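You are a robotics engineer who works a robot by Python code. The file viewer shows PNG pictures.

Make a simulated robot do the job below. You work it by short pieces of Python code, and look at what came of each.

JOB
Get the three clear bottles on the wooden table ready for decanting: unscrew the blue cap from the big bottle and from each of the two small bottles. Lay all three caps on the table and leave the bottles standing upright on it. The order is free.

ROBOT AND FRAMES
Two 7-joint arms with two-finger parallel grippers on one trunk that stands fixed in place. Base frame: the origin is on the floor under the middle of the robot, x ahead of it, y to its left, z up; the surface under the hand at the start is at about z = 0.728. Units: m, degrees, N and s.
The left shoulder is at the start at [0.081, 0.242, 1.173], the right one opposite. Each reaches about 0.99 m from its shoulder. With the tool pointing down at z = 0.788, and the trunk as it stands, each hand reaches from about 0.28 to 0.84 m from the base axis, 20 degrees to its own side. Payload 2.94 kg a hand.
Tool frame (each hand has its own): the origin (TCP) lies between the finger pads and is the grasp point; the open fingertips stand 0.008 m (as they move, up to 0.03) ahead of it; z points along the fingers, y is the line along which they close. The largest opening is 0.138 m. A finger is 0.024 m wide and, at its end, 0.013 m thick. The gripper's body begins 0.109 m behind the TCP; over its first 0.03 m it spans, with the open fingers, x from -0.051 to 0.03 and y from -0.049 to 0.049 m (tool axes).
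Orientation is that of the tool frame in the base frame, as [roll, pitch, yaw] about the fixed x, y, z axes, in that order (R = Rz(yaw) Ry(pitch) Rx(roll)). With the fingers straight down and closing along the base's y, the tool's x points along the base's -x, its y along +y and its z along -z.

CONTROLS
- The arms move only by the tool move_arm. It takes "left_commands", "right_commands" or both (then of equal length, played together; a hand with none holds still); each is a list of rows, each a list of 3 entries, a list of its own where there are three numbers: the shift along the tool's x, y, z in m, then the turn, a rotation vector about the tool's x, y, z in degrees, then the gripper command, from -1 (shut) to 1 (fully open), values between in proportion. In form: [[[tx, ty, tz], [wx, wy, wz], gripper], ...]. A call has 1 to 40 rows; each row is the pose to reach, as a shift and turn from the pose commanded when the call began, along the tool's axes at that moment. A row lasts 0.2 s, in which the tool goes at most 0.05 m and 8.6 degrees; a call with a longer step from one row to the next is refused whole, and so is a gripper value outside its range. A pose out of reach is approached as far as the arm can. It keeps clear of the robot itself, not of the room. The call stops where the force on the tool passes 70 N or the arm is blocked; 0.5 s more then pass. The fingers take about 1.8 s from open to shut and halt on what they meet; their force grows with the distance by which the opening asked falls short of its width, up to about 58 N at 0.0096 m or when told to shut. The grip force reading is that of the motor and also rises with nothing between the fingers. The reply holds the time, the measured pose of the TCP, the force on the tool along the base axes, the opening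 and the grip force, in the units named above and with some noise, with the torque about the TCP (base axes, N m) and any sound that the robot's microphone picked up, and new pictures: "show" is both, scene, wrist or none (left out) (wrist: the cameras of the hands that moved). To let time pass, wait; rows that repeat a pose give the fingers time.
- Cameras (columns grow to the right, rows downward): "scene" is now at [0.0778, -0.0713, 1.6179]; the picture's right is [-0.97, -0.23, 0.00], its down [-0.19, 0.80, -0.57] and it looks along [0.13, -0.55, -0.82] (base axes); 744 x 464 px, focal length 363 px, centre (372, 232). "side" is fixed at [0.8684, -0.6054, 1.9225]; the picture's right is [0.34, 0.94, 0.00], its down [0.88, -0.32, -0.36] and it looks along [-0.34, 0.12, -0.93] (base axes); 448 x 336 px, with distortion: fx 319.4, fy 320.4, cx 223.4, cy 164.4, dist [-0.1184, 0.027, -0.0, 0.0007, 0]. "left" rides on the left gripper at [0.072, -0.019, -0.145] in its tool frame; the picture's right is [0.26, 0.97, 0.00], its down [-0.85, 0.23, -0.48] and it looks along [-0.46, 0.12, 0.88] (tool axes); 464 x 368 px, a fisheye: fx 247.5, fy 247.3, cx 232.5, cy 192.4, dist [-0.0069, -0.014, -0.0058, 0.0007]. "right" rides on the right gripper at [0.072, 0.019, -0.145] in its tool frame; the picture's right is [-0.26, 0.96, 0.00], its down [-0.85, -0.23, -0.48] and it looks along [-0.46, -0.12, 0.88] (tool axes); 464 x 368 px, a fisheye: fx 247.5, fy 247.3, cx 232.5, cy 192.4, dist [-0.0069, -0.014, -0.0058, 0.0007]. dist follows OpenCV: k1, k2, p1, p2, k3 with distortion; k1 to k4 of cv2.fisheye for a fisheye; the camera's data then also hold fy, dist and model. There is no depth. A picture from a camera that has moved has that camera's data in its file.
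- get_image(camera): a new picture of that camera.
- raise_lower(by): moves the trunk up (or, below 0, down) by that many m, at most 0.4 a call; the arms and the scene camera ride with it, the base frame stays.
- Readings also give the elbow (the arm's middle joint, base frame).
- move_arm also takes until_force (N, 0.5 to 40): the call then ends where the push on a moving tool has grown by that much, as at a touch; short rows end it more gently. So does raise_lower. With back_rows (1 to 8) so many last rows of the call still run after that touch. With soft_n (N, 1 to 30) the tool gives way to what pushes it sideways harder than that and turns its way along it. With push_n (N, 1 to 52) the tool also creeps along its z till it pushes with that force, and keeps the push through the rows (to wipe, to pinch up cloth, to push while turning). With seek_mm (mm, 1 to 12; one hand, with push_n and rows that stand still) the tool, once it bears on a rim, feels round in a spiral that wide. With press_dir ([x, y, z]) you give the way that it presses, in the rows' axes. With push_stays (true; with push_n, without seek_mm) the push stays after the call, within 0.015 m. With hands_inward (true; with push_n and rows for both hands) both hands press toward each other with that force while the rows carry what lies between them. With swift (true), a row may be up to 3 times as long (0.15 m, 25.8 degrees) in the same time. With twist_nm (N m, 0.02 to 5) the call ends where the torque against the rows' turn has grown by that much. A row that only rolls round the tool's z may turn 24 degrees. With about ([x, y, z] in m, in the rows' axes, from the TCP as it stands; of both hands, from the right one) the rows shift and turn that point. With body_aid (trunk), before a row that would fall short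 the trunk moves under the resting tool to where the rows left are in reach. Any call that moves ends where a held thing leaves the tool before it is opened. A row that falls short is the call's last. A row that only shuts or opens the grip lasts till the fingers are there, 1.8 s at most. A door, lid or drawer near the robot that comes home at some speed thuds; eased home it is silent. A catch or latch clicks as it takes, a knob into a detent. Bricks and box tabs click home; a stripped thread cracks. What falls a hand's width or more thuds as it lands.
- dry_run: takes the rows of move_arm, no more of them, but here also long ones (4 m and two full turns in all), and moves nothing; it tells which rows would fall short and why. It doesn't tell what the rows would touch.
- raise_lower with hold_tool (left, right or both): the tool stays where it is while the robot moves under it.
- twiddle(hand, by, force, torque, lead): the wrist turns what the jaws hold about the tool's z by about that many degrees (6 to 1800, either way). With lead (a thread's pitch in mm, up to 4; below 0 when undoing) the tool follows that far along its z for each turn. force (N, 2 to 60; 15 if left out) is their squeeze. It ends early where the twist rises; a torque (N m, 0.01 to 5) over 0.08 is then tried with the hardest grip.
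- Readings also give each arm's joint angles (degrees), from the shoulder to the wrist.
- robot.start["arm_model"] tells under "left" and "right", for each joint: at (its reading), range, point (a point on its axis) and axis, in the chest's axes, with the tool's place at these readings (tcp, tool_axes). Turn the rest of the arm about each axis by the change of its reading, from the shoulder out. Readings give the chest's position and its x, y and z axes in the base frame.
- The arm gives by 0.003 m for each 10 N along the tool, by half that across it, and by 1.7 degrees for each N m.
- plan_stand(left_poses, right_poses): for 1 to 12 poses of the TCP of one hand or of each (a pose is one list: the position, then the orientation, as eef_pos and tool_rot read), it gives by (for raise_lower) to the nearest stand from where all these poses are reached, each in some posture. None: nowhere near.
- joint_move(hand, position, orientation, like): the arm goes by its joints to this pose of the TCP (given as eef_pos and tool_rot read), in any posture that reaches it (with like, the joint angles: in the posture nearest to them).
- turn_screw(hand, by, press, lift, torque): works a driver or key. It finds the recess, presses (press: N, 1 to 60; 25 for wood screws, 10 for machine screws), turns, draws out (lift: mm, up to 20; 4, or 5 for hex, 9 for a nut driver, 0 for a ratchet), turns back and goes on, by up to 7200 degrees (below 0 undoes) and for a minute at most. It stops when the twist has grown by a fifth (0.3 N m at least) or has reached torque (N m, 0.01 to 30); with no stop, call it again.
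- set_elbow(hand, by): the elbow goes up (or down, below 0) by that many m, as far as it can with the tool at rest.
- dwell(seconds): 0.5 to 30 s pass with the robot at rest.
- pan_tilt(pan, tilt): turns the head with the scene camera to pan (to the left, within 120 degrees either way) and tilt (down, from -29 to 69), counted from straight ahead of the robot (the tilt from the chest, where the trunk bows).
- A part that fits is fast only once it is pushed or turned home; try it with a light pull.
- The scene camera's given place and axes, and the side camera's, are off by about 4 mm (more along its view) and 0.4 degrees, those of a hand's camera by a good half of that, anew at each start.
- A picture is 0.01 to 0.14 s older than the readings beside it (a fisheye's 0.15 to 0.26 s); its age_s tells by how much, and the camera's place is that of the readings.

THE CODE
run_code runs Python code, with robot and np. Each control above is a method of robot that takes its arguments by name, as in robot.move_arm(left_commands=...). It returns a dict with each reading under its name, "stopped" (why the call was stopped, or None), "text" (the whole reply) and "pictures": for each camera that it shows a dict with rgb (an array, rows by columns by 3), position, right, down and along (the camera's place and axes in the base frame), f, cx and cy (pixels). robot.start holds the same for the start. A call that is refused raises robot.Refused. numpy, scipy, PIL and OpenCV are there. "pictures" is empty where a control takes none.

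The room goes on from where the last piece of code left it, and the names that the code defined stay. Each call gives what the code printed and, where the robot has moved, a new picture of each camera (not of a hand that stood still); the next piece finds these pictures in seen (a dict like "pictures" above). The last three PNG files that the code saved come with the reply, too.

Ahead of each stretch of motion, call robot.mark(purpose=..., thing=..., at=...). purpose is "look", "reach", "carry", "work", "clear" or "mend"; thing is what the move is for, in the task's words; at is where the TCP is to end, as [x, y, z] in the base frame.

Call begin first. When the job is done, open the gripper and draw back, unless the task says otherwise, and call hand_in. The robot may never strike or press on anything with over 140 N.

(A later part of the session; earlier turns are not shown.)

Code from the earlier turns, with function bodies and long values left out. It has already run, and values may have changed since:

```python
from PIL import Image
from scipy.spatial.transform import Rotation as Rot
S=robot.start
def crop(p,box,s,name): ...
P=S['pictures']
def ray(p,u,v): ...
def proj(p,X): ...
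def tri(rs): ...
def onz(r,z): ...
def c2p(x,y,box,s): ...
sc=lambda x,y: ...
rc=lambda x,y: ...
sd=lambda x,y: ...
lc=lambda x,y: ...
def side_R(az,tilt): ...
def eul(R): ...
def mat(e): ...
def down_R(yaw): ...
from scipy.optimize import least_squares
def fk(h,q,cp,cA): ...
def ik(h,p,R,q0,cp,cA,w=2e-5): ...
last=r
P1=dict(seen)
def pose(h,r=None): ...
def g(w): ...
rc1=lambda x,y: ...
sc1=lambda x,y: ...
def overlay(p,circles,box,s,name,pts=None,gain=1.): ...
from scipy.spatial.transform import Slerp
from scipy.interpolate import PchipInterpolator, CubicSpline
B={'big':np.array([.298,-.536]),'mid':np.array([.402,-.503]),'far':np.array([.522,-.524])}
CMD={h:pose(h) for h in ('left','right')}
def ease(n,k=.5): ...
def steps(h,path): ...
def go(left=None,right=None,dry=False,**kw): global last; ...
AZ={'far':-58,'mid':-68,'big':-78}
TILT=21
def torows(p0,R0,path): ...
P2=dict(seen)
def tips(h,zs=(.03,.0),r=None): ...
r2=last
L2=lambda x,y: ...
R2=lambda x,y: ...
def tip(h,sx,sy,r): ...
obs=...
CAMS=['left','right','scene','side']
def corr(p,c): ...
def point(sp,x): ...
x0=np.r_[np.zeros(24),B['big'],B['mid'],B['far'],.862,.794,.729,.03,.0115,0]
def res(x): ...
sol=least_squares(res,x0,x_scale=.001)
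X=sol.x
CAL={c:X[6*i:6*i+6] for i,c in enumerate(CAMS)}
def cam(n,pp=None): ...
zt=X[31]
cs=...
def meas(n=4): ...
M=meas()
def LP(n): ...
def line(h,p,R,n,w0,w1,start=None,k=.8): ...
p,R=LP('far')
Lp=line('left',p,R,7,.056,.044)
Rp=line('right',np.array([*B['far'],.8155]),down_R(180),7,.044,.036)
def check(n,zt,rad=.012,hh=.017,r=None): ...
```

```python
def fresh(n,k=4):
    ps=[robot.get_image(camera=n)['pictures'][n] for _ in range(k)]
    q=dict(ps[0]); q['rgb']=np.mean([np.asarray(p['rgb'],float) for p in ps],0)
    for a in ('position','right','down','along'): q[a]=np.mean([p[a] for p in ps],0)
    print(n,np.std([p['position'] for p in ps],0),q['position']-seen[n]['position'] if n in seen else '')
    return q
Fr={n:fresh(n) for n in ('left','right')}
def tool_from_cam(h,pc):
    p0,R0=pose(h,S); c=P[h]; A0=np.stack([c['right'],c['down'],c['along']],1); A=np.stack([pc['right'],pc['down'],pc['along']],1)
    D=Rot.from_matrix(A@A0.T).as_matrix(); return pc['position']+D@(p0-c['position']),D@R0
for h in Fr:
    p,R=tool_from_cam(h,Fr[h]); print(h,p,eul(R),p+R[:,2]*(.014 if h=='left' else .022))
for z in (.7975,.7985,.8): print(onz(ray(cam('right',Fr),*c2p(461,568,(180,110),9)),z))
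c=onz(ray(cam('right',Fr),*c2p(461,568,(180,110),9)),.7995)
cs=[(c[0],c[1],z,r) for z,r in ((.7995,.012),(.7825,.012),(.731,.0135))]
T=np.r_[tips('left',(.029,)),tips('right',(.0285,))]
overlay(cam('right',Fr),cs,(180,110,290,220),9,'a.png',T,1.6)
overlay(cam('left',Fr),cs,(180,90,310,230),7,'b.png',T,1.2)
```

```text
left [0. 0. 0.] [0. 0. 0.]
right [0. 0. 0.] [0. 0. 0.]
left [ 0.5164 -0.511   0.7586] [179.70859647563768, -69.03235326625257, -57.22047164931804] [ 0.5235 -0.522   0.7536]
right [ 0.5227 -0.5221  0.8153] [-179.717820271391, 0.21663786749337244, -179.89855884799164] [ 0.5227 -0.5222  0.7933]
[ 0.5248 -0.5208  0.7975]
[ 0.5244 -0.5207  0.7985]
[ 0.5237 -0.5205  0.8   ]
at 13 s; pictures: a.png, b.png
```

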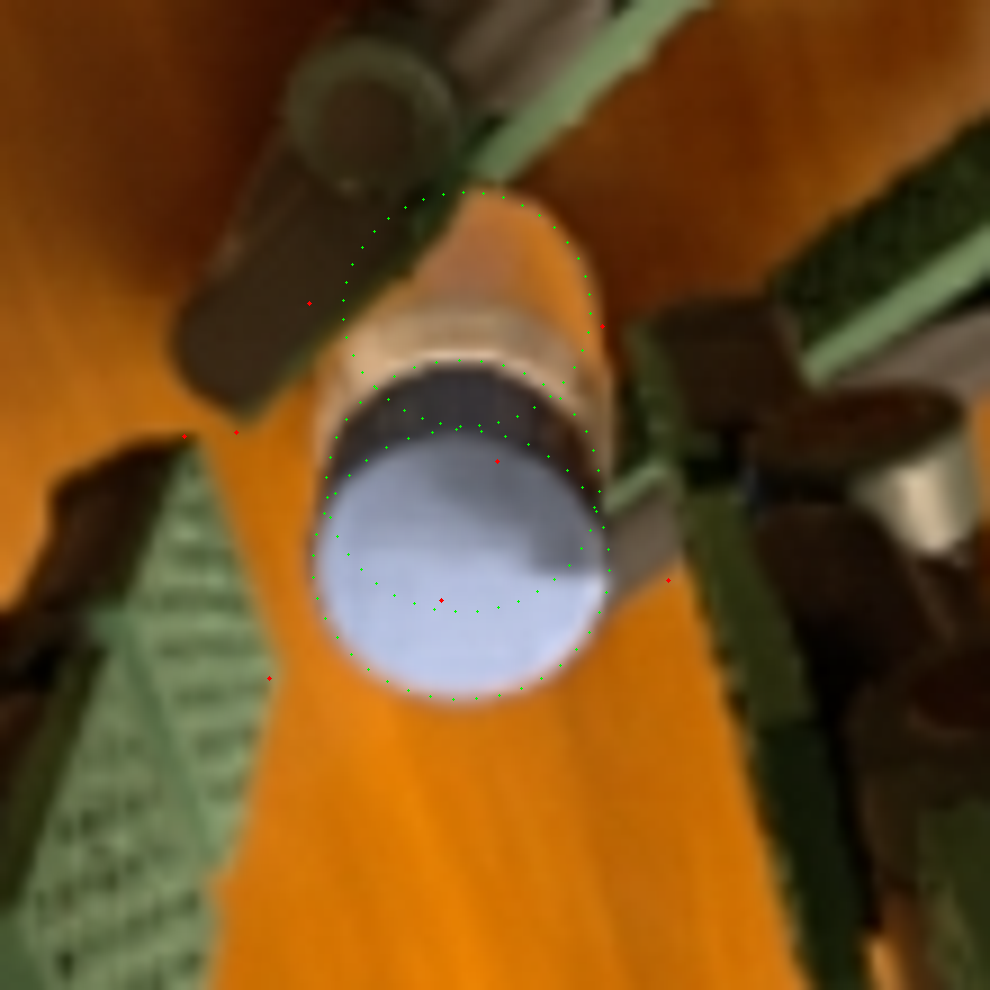

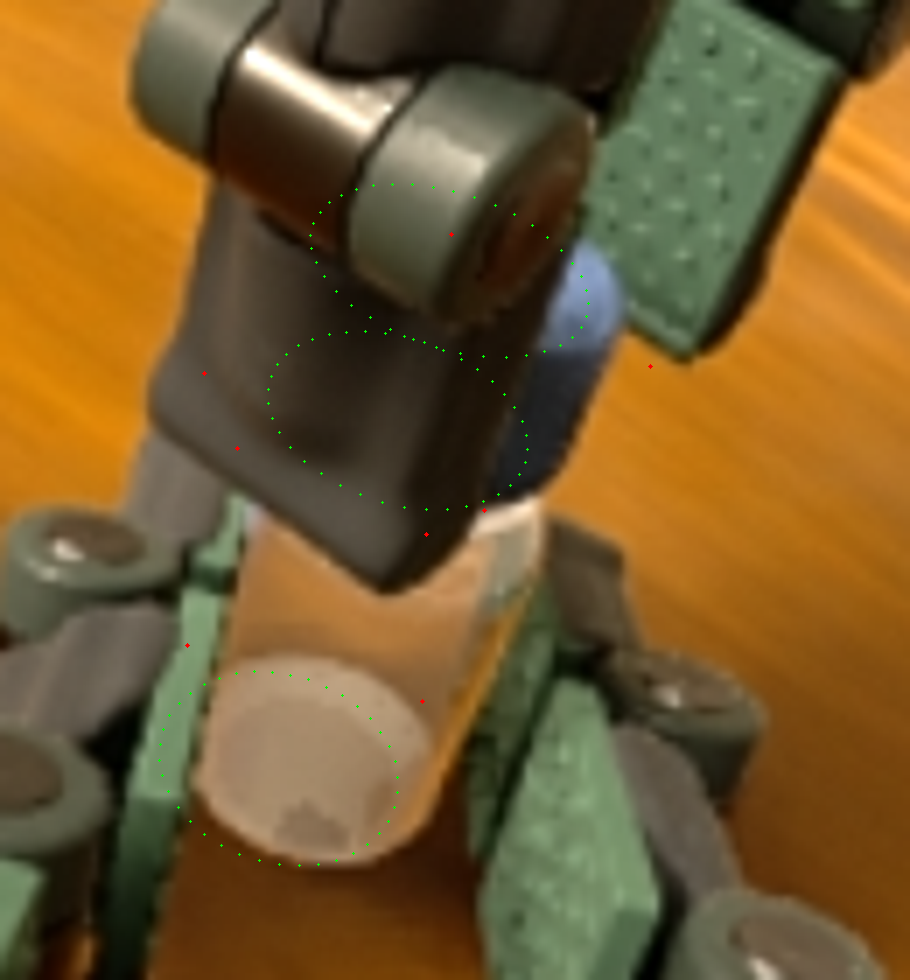

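```python
pr=CMD['right'][0]+[.0006,.0009,0]
robot.mark(purpose='work',thing='blue cap of the far small bottle',at=(pr+[0,0,.003]).tolist())
r=go([(*CMD['left'],0.)],[(pr,CMD['right'][1],.019)])
r=robot.twiddle(hand='right',by=-360,force=25,torque=1.5,lead=-2.7); last=r; print(r['text'])
```

```text
t: 14.0
left_eef_pos: [0.5169, -0.5086, 0.7579]
left_tool_rot: [-180.0, -69.2, -57.6]
left_ft_force: [1.0, 2.6, 0.4]
left_torque: [-0.09, 0.0, 0.06]
left_gripper_width: 0.0272
left_grip_force: 56.2
left_joint angles: [123.3, -14.9, -121.6, 69.9, 2.5, -37.8, -37.6]
left_elbow: [0.3999, -0.0197, 1.0541]
right_eef_pos: [0.5238, -0.5209, 0.8162]
right_tool_rot: [-179.5, 0.1, 180.0]
right_ft_force: [-0.9, -2.2, 0.1]
right_torque: [-0.02, 0.05, 0.01]
right_gripper_width: 0.024
right_grip_force: 21.4
right_joint angles: [49.1, 107.8, -37.1, 116.8, 104.2, -80.8, 29.2]
right_elbow: [0.1764, -0.601, 1.1259]
left joints allow a turn about the tool's z of: [160.0, -160.0]
right joints allow a turn about the tool's z of: [140.0, -200.0]
trunk travel left (down, up): [-0.185, 0.549]
chest position: [0.0843, -0.0003, 1.0137]
chest axes: [[0.9724, 0.0001, -0.2331], [0.0, 1.0, 0.0007], [0.2331, -0.0006, 0.9724]]
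head pan, tilt: [-76.7, 55.2]
t: 31.1
left_eef_pos: [0.5174, -0.5106, 0.7594]
left_tool_rot: [-179.9, -69.2, -57.9]
left_ft_force: [-0.1, 0.1, -0.4]
left_mean force: [-0.71, -0.36, 0.74]
left_torque: [0.0, 0.01, -0.03]
left_gripper_width: 0.0272
left_grip_force: 56.1
left_joint angles: [123.4, -14.8, -121.5, 69.6, 2.4, -37.2, -37.8]
left_elbow: [0.4017, -0.0187, 1.055]
right_eef_pos: [0.5247, -0.5228, 0.8214]
right_tool_rot: [-179.6, -0.6, 0.1]
right_ft_force: [-0.8, 0.1, -0.3]
right_mean force: [0.3, 0.25, -0.7]
right_torque: [0.03, -0.03, -0.01]
right_gripper_width: 0.0357
right_grip_force: 0.0
right_joint angles: [39.8, 107.8, -26.9, 115.6, 105.3, -80.9, -151.9]
right_elbow: [0.1753, -0.6016, 1.1218]
trunk travel left (down, up): [-0.185, 0.549]
chest position: [0.0844, -0.0003, 1.0137]
chest axes: [[0.9724, 0.0002, -0.2333], [0.0, 1.0, 0.0007], [0.2333, -0.0007, 0.9724]]
head pan, tilt: [-76.7, 55.2]
fingers rolled: -360.0
strokes: 3
at 31 s; pictures: scene, right, side
```

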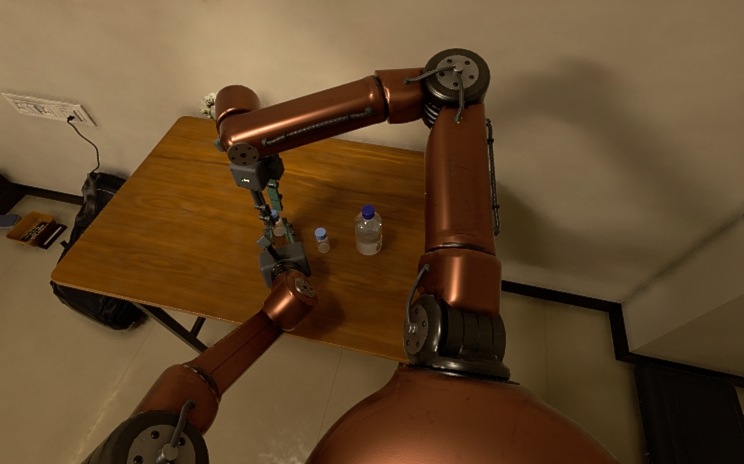

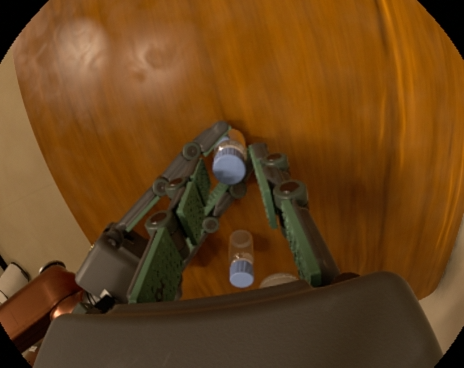

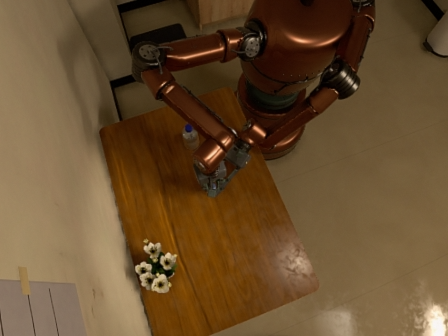

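```python
F1=fresh('left',2)
def pair(ps,box,s,name,gain=1.2):
    ims=[]
    for p in ps:
        im=Image.fromarray(np.clip(np.asarray(p['rgb'],float)*gain,0,255).astype(np.uint8)).crop(box); ims.append(np.array(im.resize((im.width*s,im.height*s),Image.BICUBIC)))
    Image.fromarray(np.hstack(ims)).save(name)
pair([Fr['left'],F1],(190,90,300,225),7,'a.png')
pair([Fr['right'],seen['right']],(185,115,280,215),7,'b.png',1.6)
```

```text
left [0. 0. 0.] [0. 0. 0.]
at 31 s; pictures: a.png, b.png
```

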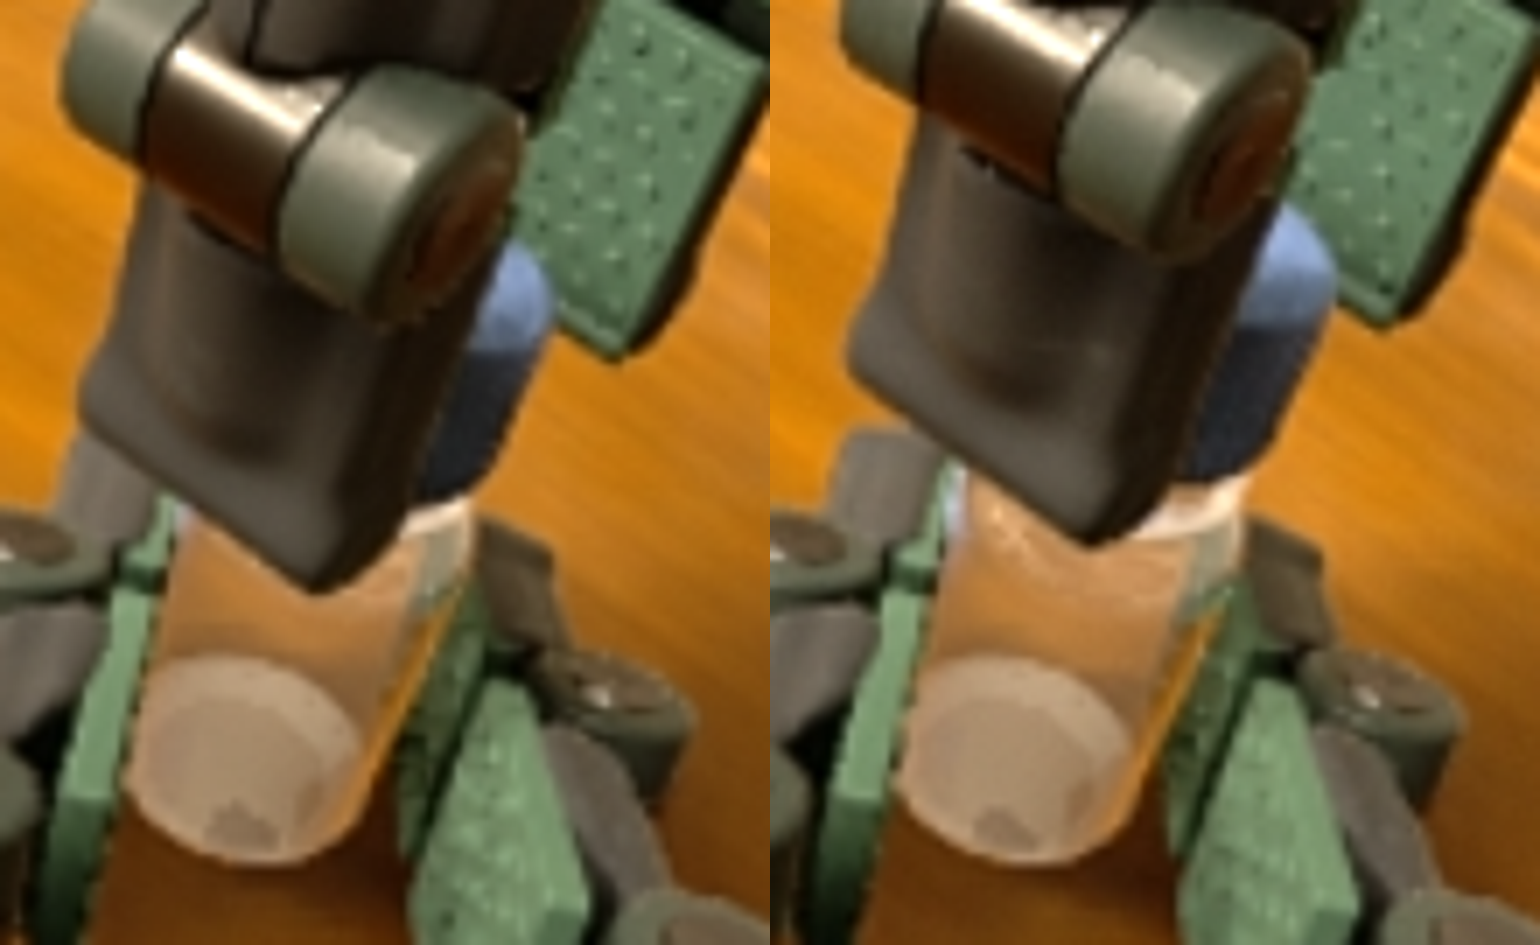

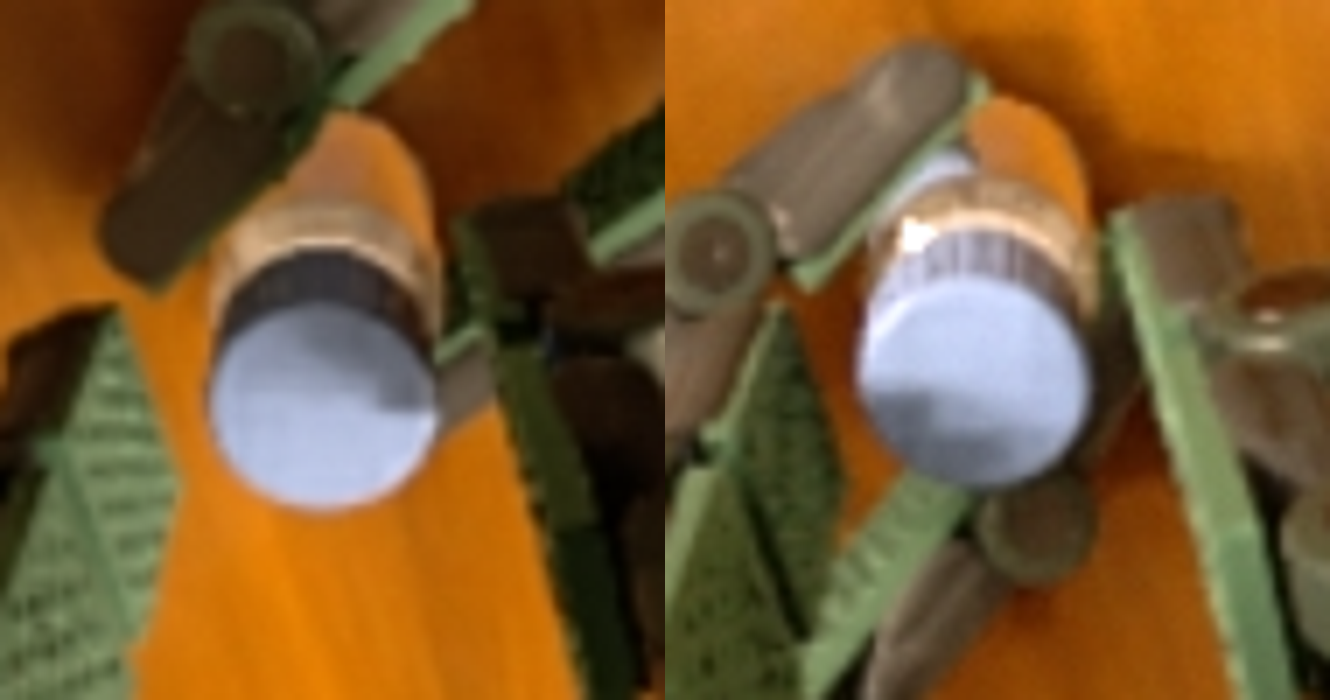

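```python
robot.mark(purpose='work',thing='blue cap of the far small bottle',at=[0.524,-0.522,0.826])
r=robot.twiddle(hand='right',by=-720,force=20,torque=1.5,lead=-2.7); last=r; print(r['text'])
F2=fresh('left',1); pair([F1,F2],(190,70,300,225),6,'a.png')
```

```text
t: 42.5
left_eef_pos: [0.517, -0.5106, 0.7598]
left_tool_rot: [-179.9, -69.2, -57.9]
left_ft_force: [0.4, 0.4, 0.3]
left_torque: [0.04, 0.03, 0.0]
left_gripper_width: 0.0272
left_grip_force: 56.5
left_joint angles: [123.4, -14.8, -121.5, 69.6, 2.4, -37.2, -37.7]
left_elbow: [0.4017, -0.0187, 1.055]
right_eef_pos: [0.5252, -0.5226, 0.828]
right_tool_rot: [-179.6, -0.3, 0.1]
right_ft_force: [1.3, -0.4, -0.8]
right_torque: [-0.01, 0.03, 0.03]
right_gripper_width: 0.0238
right_grip_force: 57.8
right_joint angles: [35.9, 107.0, -21.6, 115.1, 105.2, -82.7, -151.7]
right_elbow: [0.1749, -0.6019, 1.1188]
trunk travel left (down, up): [-0.185, 0.549]
chest position: [0.0843, -0.0003, 1.0137]
chest axes: [[0.9724, 0.0002, -0.2332], [0.0, 1.0, 0.0007], [0.2332, -0.0006, 0.9724]]
head pan, tilt: [-76.7, 55.2]
fingers rolled: -180.0
strokes: 2
stopped: it has come off its thread and is still held
left [0. 0. 0.] [-0.0005  0.      0.0002]
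at 43 s; pictures: scene, right, side, a.png
```

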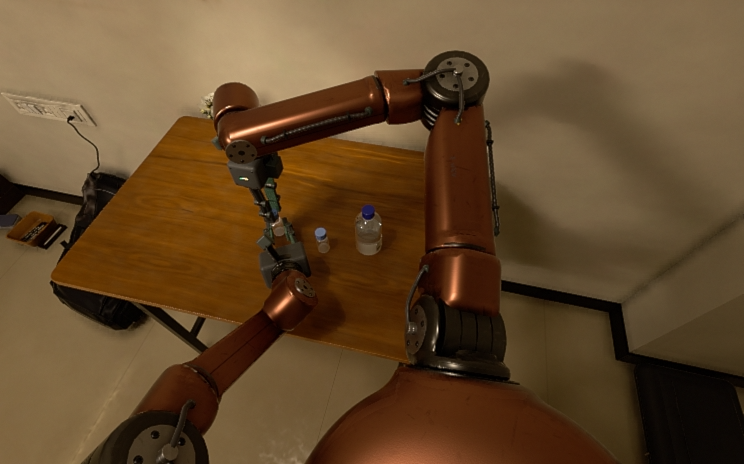

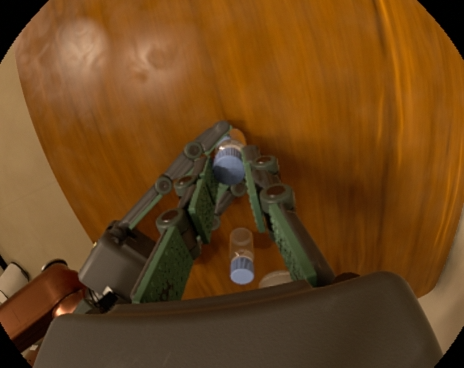

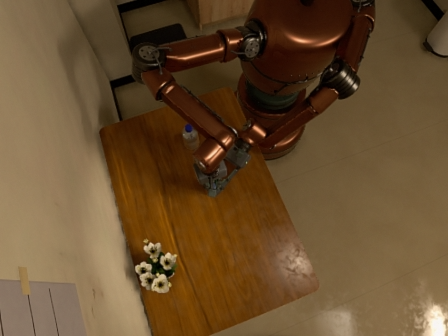

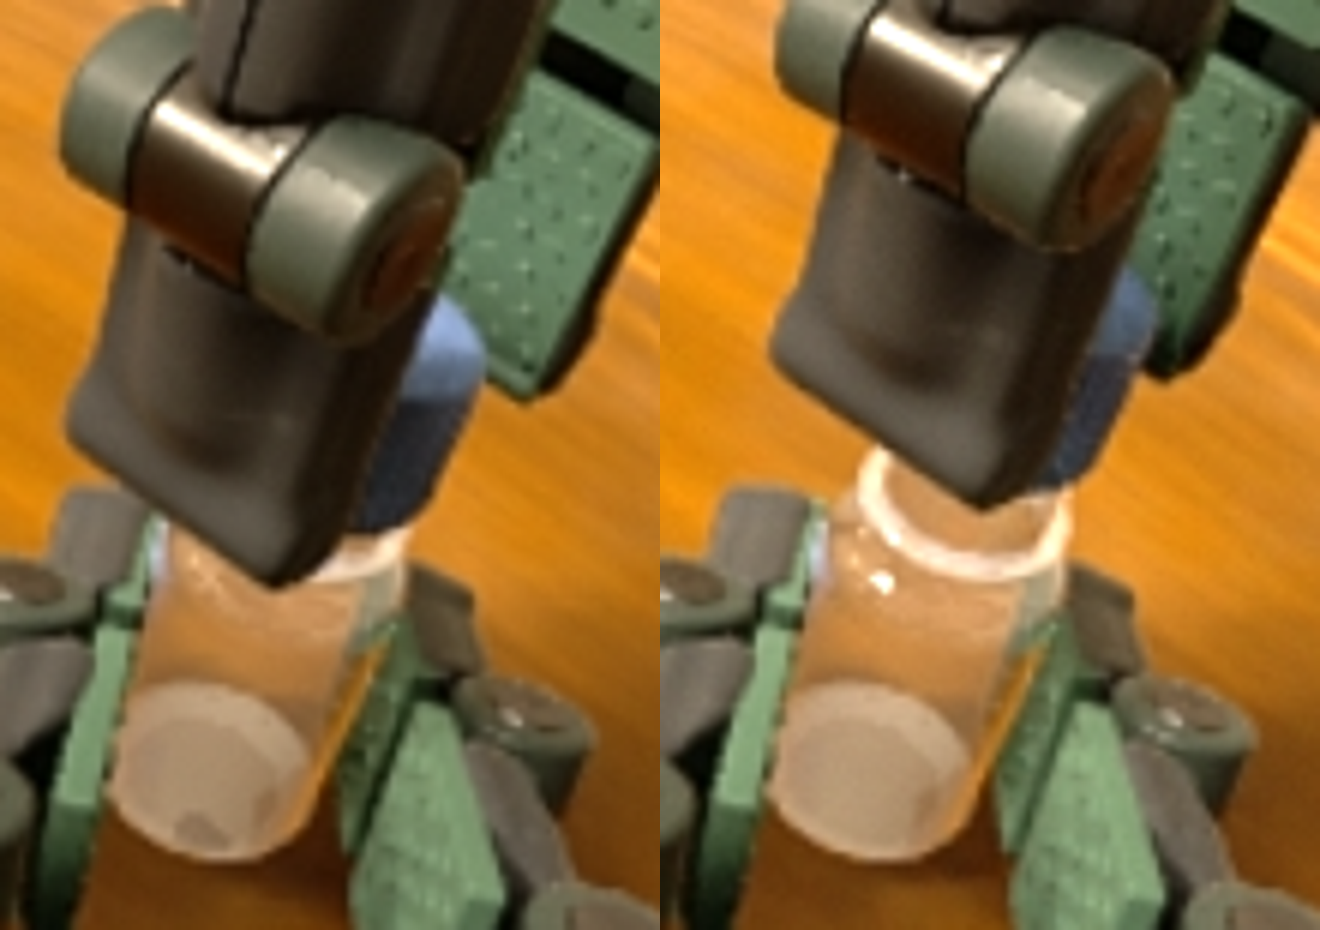

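```python
def spline(h,wps,n,k=.7):
    pts=np.array([CMD[h][0]]+[np.array(w,float) for w in wps]); d=np.r_[0,np.cumsum(np.linalg.norm(np.diff(pts,axis=0),axis=1))]
    return PchipInterpolator(d/d[-1],pts)(np.minimum(ease(n,k),1))
def rolls(h,yaw_end,by,n,k=.2):
    # turn about the vertical by 'by' degrees (base z), ending exactly upright at yaw_end
    R0=CMD[h][1]; Rs=down_R(yaw_end-by); e=Rot.from_matrix(R0@Rs.T).as_rotvec()
    return [Rot.from_rotvec(e*(1-s)).as_matrix()@down_R(yaw_end-by+by*s) for s in ease(n,k)]
CMD['right']=pose('right'); Lhold=CMD['left']
print(Lhold[0],pose('left')[0])
p0=CMD['right'][0]; spot=np.array([.53,-.605])
N=12
ps=spline('right',[p0+[0,0,.022],[p0[0]+.002,-.555,.853],[spot[0],-.598,.82],[*spot,.79],[*spot,.773]],N)
Rs_=rolls('right',-80,-80,N)
Rp=[(a,b,0.) for a,b in zip(ps,Rs_)]
Lp=line('left',Lhold[0]+[0,0,-.0015],Lhold[1],N,0,0)
print(ps)
robot.mark(purpose='carry',thing='blue cap of the far small bottle',at=[*spot,.766])
r=go(Lp,Rp)
if not r['stopped']:
    r=go(right=line('right',np.array([*spot,.760]),down_R(-80),4,0,0,k=0),until_force=2.5)
```

```text
[ 0.5159 -0.5108  0.757 ] [ 0.517  -0.5106  0.7598]
[[ 0.5252 -0.5226  0.8362]
 [ 0.5252 -0.5226  0.847 ]
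 [ 0.5254 -0.5253  0.8511]
 [ 0.5264 -0.5428  0.8527]
 [ 0.5276 -0.5607  0.8523]
 [ 0.5288 -0.5772  0.8441]
 [ 0.5297 -0.5913  0.8306]
 [ 0.53   -0.5992  0.817 ]
 [ 0.53   -0.6036  0.8022]
 [ 0.53   -0.605   0.789 ]
 [ 0.53   -0.605   0.7791]
 [ 0.53   -0.605   0.773 ]]
t: 45.4
left_eef_pos: [0.5173, -0.5114, 0.758]
left_tool_rot: [-179.8, -69.2, -58.0]
left_ft_force: [-0.2, -0.2, 0.1]
left_torque: [-0.02, 0.01, 0.0]
left_gripper_width: 0.0272
left_grip_force: 56.0
left_joint angles: [123.2, -14.9, -121.6, 69.4, 2.2, -37.2, -37.7]
left_elbow: [0.4029, -0.0189, 1.0498]
right_eef_pos: [0.5314, -0.6058, 0.7724]
right_tool_rot: [-179.9, -0.2, -79.8]
right_ft_force: [-0.3, 0.1, -0.1]
right_torque: [0.02, -0.02, 0.03]
right_gripper_width: 0.0238
right_grip_force: 57.8
right_joint angles: [31.4, 104.7, -26.5, 104.2, 101.7, -77.7, -83.6]
right_elbow: [0.1771, -0.6069, 1.0926]
left joints allow a turn about the tool's z of: [160.0, -160.0]
right joints allow a turn about the tool's z of: [250.0, -90.0]
trunk travel left (down, up): [-0.185, 0.549]
chest position: [0.0843, -0.0003, 1.0137]
chest axes: [[0.9724, 0.0001, -0.2332], [0.0, 1.0, 0.0007], [0.2332, -0.0007, 0.9724]]
head pan, tilt: [-76.7, 55.2]
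t: 46.9
left_eef_pos: [0.5171, -0.5113, 0.758]
left_tool_rot: [-179.8, -69.2, -58.0]
left_ft_force: [-0.2, 0.5, -0.5]
left_torque: [0.0, 0.0, 0.02]
left_gripper_width: 0.0272
left_grip_force: 56.3
left_joint angles: [123.2, -14.9, -121.6, 69.4, 2.2, -37.2, -37.7]
left_elbow: [0.4029, -0.0189, 1.0498]
right_eef_pos: [0.5302, -0.6069, 0.7641]
right_tool_rot: [-179.9, -0.2, -79.7]
right_ft_force: [0.1, -0.2, 0.6]
right_torque: [0.02, 0.0, 0.0]
right_gripper_width: 0.0238
right_grip_force: 57.9
right_joint angles: [31.0, 104.0, -26.8, 104.1, 100.9, -77.1, -83.6]
right_elbow: [0.1796, -0.6072, 1.0939]
right joints allow a turn about the tool's z of: [250.0, -90.0]
trunk travel left (down, up): [-0.185, 0.549]
chest position: [0.0843, -0.0003, 1.0136]
chest axes: [[0.9724, 0.0002, -0.2332], [0.0, 1.0, 0.0006], [0.2332, -0.0006, 0.9724]]
head pan, tilt: [-76.7, 55.2]
stopped in row 4 (right hand): the force on the tool changed by as much as was asked; the commanded pose now lies on the row's line, as far along as the tool got
at 47 s; pictures: scene, right, side
```

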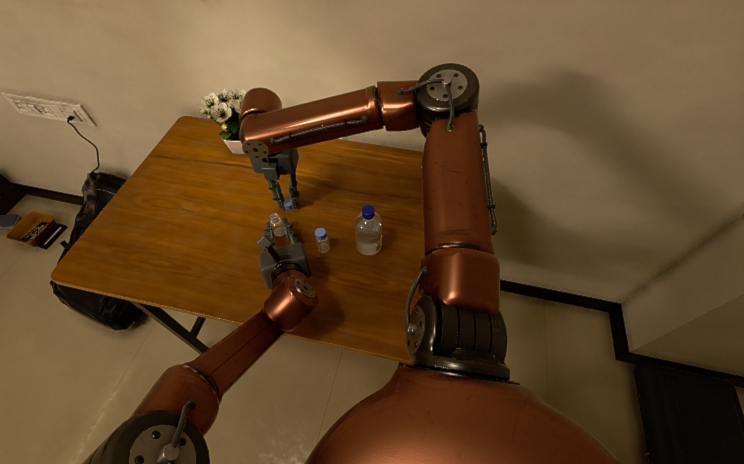

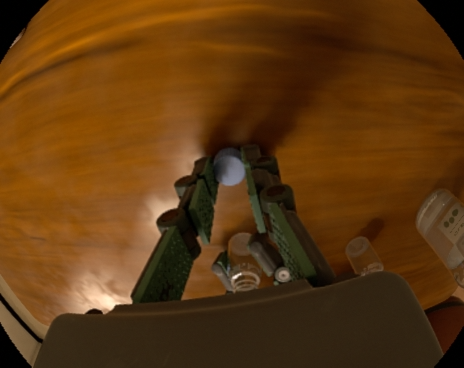

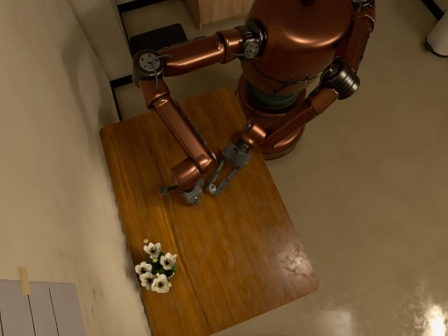

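```python
CYL={'far':[(0.8,.014)],'mid':[(0.8,.014)],'big':[(.835,.032),(.868,.015)]}
def clear(path):
    out={}
    for p,R,w in path:
        tz=.03-1.15*w*w
        pts=[[x,s*(w/2+t*th),tz-dz] for x in(-.013,0,.013) for s in(-1,1) for dz,th in((0,.013),(.015,.013),(.033,.019),(.05,.02),(.065,.024),(.09,.022)) for t in(0,.5,1)]
        pts+=[[x,y,z] for x in(-.051,.03) for y in(-.05,-.025,0,.025,.05) for z in (-.109,-.14)]
        Q=p+np.array(pts)@R.T
        out['table']=min(out.get('table',1),Q[:,2].min()-.728)
        for n in CYL:
            for zt,rad in CYL[n]:
                d=np.hypot(np.maximum(np.linalg.norm(Q[:,:2]-B[n],axis=1)-rad,0),np.maximum(Q[:,2]-zt,0)).min(); out[n]=min(out.get(n,1),d)
    return {k:round(float(v),4) for k,v in out.items()}
def sm(x): x=np.clip(x,0,1); return 3*x*x-2*x**3
CMD['left']=pose('left'); CMD['right']=pose('right')
pa,Ra=CMD['left']; pb,Rb=LP('mid'); N=18
ps=spline('left',[pa-.04*Ra[:,2],pa-.075*Ra[:,2]+[-.004,0,0],[.43,-.425,.785],pb-.07*Rb[:,2]+[.006,0,0],pb-.04*Rb[:,2],pb],N,.8)
sl=Slerp([0,1],Rot.from_matrix([Ra,Rb]))
Lp=[(a,sl(sm((s-.15)/.7)).as_matrix(),.046) for a,s in zip(ps,ease(N,.8))]
p0=CMD['right'][0]; m=B['mid']
ps=spline('right',[p0+[0,0,.025],[.50,-.595,.83],[.44,-.535,.855],[*m,.845],[*m,.8155]],N,.8)
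Rs_=rolls('right',180,-100,15); Rs_+=[Rs_[-1]]*3
Rp=[(a,b,.038) for a,b in zip(ps,Rs_)]
print(clear(Lp),clear(Lp[5:13]),clear(Rp),clear(Rp[:14])); go(Lp,Rp,dry=True)
```

```text
{'table': 0.007, 'far': 0.0079, 'mid': 0.008, 'big': 0.0346} {'table': 0.0263, 'far': 0.0364, 'mid': 0.0196, 'big': 0.0467} {'table': 0.0124, 'far': 0.046, 'mid': 0.005, 'big': 0.0587} {'table': 0.0124, 'far': 0.046, 'mid': 0.0192, 'big': 0.0624}
{'left': (np.float64(0.023835996734645253), np.float64(1.6645259508655756)), 'right': (np.float64(0.021214652823609015), np.float64(7.35239249363516))}
every row is in reach
at 47 s; pictures: scene, side
```

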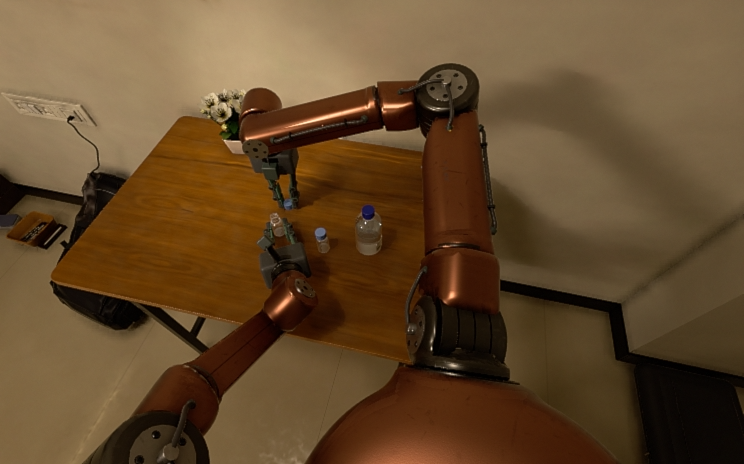

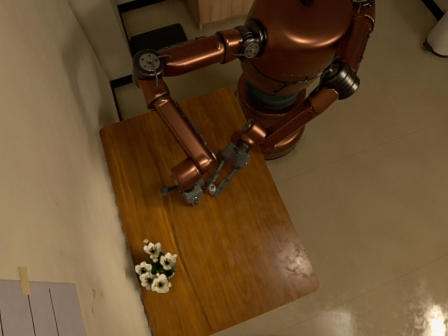

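```python
robot.mark(purpose='clear',thing='far small bottle and its blue cap',at=CMD['right'][0].tolist())
r=go([(*CMD['left'],.046)],[(*CMD['right'],.042)])
CMD['left']=(CMD['left'][0]+[-.0005,0,-.001],CMD['left'][1])
Rp=[(a,b,.042) for a,b,_ in Rp]
if r['left_gripper_width']>.04 and r['right_gripper_width']>.035:
    robot.mark(purpose='reach',thing='middle small bottle and its blue cap',at=Rp[-1][0].tolist())
    r=go(Lp,Rp,show='wrist')
    print(pb,eul(Rb))
    Q=r['pictures']
    cs=[(*B['mid'],z,rr) for z,rr in ((.7985,.012),(.7815,.012),(.73,.0135))]
    overlay(cam('right',Q),cs,(170,100,300,220),8,'a.png',tips('right',(.028,)),1.6)
    overlay(cam('left',Q),cs,(170,90,310,230),7,'b.png',tips('left',(.0275,)),1.2)
```

```text
t: 47.7
left_eef_pos: [0.5177, -0.5092, 0.7583]
left_tool_rot: [-179.8, -69.1, -58.0]
left_ft_force: [0.6, 0.1, -0.4]
left_mean force: [0.1, 0.17, 0.05]
left_torque: [-0.02, -0.02, -0.02]
left_gripper_width: 0.0461
left_grip_force: 0.1
left_joint angles: [123.3, -14.8, -121.5, 69.6, 2.3, -37.3, -37.8]
left_elbow: [0.4039, -0.0161, 1.0543]
right_eef_pos: [0.5308, -0.6047, 0.7623]
right_tool_rot: [-179.9, -0.1, -79.7]
right_ft_force: [-0.2, -0.9, 0.3]
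right_mean force: [-0.23, -0.14, 0.28]
right_torque: [0.04, 0.02, -0.01]
right_gripper_width: 0.0422
right_grip_force: 0.1
right_joint angles: [31.0, 103.9, -26.9, 104.1, 100.8, -77.1, -83.5]
right_elbow: [0.1794, -0.6076, 1.0919]
left joints allow a turn about the tool's z of: [160.0, -160.0]
right joints allow a turn about the tool's z of: [250.0, -90.0]
trunk travel left (down, up): [-0.185, 0.549]
chest position: [0.0843, -0.0003, 1.0137]
chest axes: [[0.9724, 0.0002, -0.2332], [0.0, 1.0, 0.0007], [0.2332, -0.0007, 0.9724]]
head pan, tilt: [-76.7, 55.2]
t: 51.7
left_eef_pos: [0.4001, -0.4886, 0.7586]
left_tool_rot: [-179.6, -68.9, -68.4]
left_ft_force: [-0.1, -0.6, 0.4]
left_torque: [0.01, -0.02, 0.0]
left_gripper_width: 0.0461
left_grip_force: 0.1
left_joint angles: [126.5, -12.5, -118.0, 86.6, -5.5, -44.9, -36.6]
left_elbow: [0.4036, -0.0127, 1.0761]
right_eef_pos: [0.4038, -0.4984, 0.8154]
right_tool_rot: [179.9, 0.0, 179.8]
right_ft_force: [0.0, -0.1, -0.1]
right_torque: [0.04, 0.03, 0.01]
right_gripper_width: 0.0422
right_grip_force: 0.0
right_joint angles: [35.5, 136.0, -38.8, 136.1, 117.9, -54.4, 23.4]
right_elbow: [0.1033, -0.5269, 1.2626]
left joints allow a turn about the tool's z of: [170.0, -170.0]
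right joints allow a turn about the tool's z of: [160.0, -200.0]
trunk travel left (down, up): [-0.185, 0.549]
chest position: [0.0841, -0.0004, 1.0142]
chest axes: [[0.9726, 0.0002, -0.2326], [0.0, 1.0, 0.0008], [0.2326, -0.0008, 0.9726]]
head pan, tilt: [-76.7, 55.2]
[ 0.3984 -0.4886  0.757 ] [180.0, -69.00000000000001, -68.0]
at 52 s; pictures: scene, right, left, side, a.png, b.png
```

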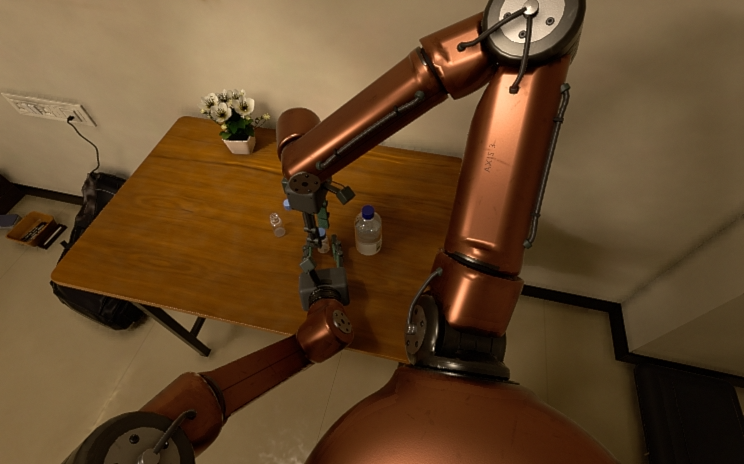

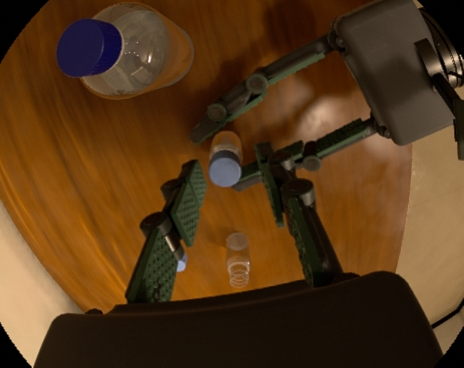

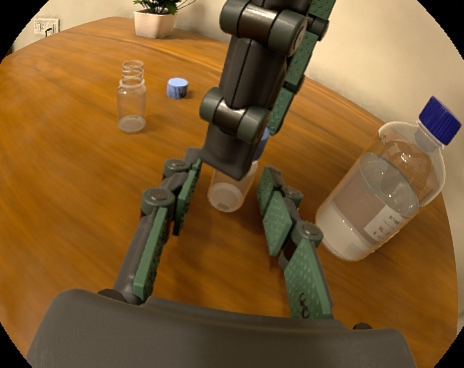

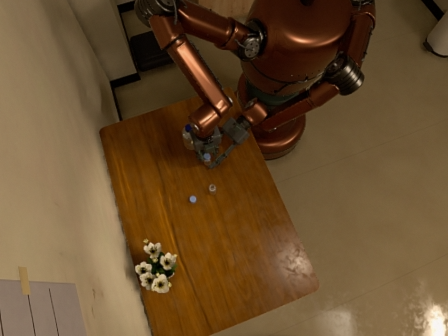

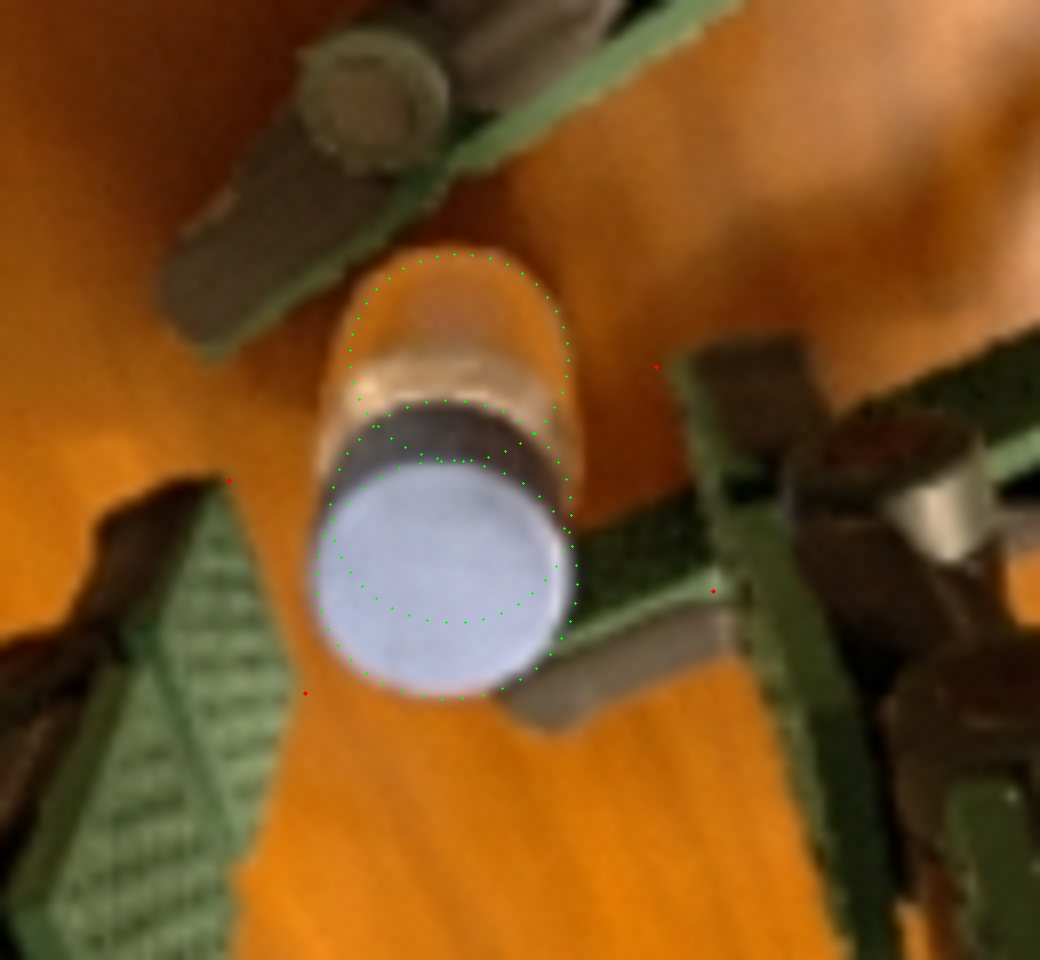

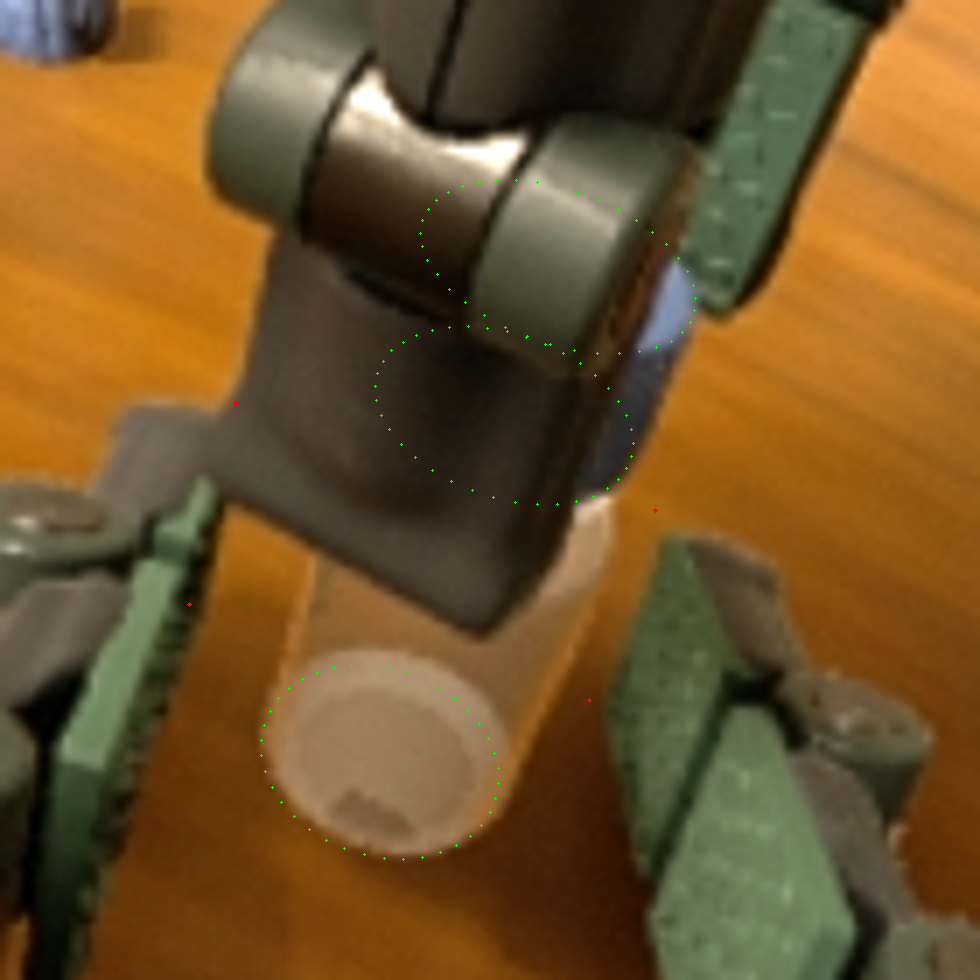

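```python
P3=dict(seen); r3=last
pr=CMD['right'][0]+[-.0005,-.0032,0]
robot.mark(purpose='work',thing='blue cap of the middle small bottle',at=[*B['mid'],.826])
r=go([(*CMD['left'],0.)]*3,[(pr,CMD['right'][1],w) for w in (.036,.032,0.)])
if not r['stopped'] and .024<r['left_gripper_width']<.03 and np.linalg.norm(r['right_ft_force'])<8:
    r=robot.twiddle(hand='right',by=-900,force=40,torque=1.5,lead=-2.7); last=r; print(r['text'])
    F3=fresh('left',1); pair([P3['left'],F3],(190,70,300,225),6,'a.png')
```

```text
t: 53.6
left_eef_pos: [0.4002, -0.4884, 0.7588]
left_tool_rot: [-179.8, -68.9, -68.4]
left_ft_force: [0.1, 0.4, -0.3]
left_mean force: [0.22, 0.26, -0.39]
left_torque: [0.0, 0.02, -0.01]
left_gripper_width: 0.0276
left_grip_force: 58.0
left_joint angles: [126.5, -12.5, -118.0, 86.6, -5.5, -44.9, -36.6]
left_elbow: [0.4036, -0.0127, 1.0761]
right_eef_pos: [0.4027, -0.5023, 0.8154]
right_tool_rot: [179.9, 0.1, 179.9]
right_ft_force: [-0.7, -1.5, -0.2]
right_mean force: [-0.22, -0.42, 0.0]
right_torque: [0.01, -0.02, 0.0]
right_gripper_width: 0.0235
right_grip_force: 56.5
right_joint angles: [35.6, 136.0, -39.3, 135.6, 118.0, -54.3, 22.6]
right_elbow: [0.0983, -0.526, 1.2599]
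left joints allow a turn about the tool's z of: [170.0, -170.0]
right joints allow a turn about the tool's z of: [160.0, -200.0]
trunk travel left (down, up): [-0.185, 0.549]
chest position: [0.084, -0.0002, 1.0142]
chest axes: [[0.9726, 0.0001, -0.2325], [0.0, 1.0, 0.0006], [0.2325, -0.0006, 0.9726]]
head pan, tilt: [-76.7, 55.2]
t: 75.7
left_eef_pos: [0.3992, -0.4878, 0.7599]
left_tool_rot: [-179.8, -68.8, -68.4]
left_ft_force: [-1.0, -0.4, 0.1]
left_torque: [0.0, -0.02, 0.02]
left_gripper_width: 0.0276
left_grip_force: 58.1
left_joint angles: [126.6, -12.4, -117.9, 86.6, -5.4, -44.7, -36.7]
left_elbow: [0.4046, -0.013, 1.0803]
right_eef_pos: [0.4063, -0.5014, 0.8237]
right_tool_rot: [179.5, 0.0, -0.1]
right_ft_force: [0.5, 0.3, 0.4]
right_torque: [0.01, 0.01, -0.01]
right_gripper_width: 0.0235
right_grip_force: 57.4
right_joint angles: [55.1, 129.9, -51.5, 136.5, 111.7, -65.3, -152.5]
right_elbow: [0.0796, -0.559, 1.216]
trunk travel left (down, up): [-0.186, 0.549]
chest position: [0.084, -0.0002, 1.0142]
chest axes: [[0.9726, 0.0001, -0.2325], [0.0, 1.0, 0.0006], [0.2325, -0.0006, 0.9726]]
head pan, tilt: [-76.7, 55.2]
fingers rolled: -540.0
strokes: 4
stopped: it has come off its thread and is still held
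left [0. 0. 0.] [ 0.0001 -0.0002  0.0028]
at 76 s; pictures: scene, right, left, side, a.png
```

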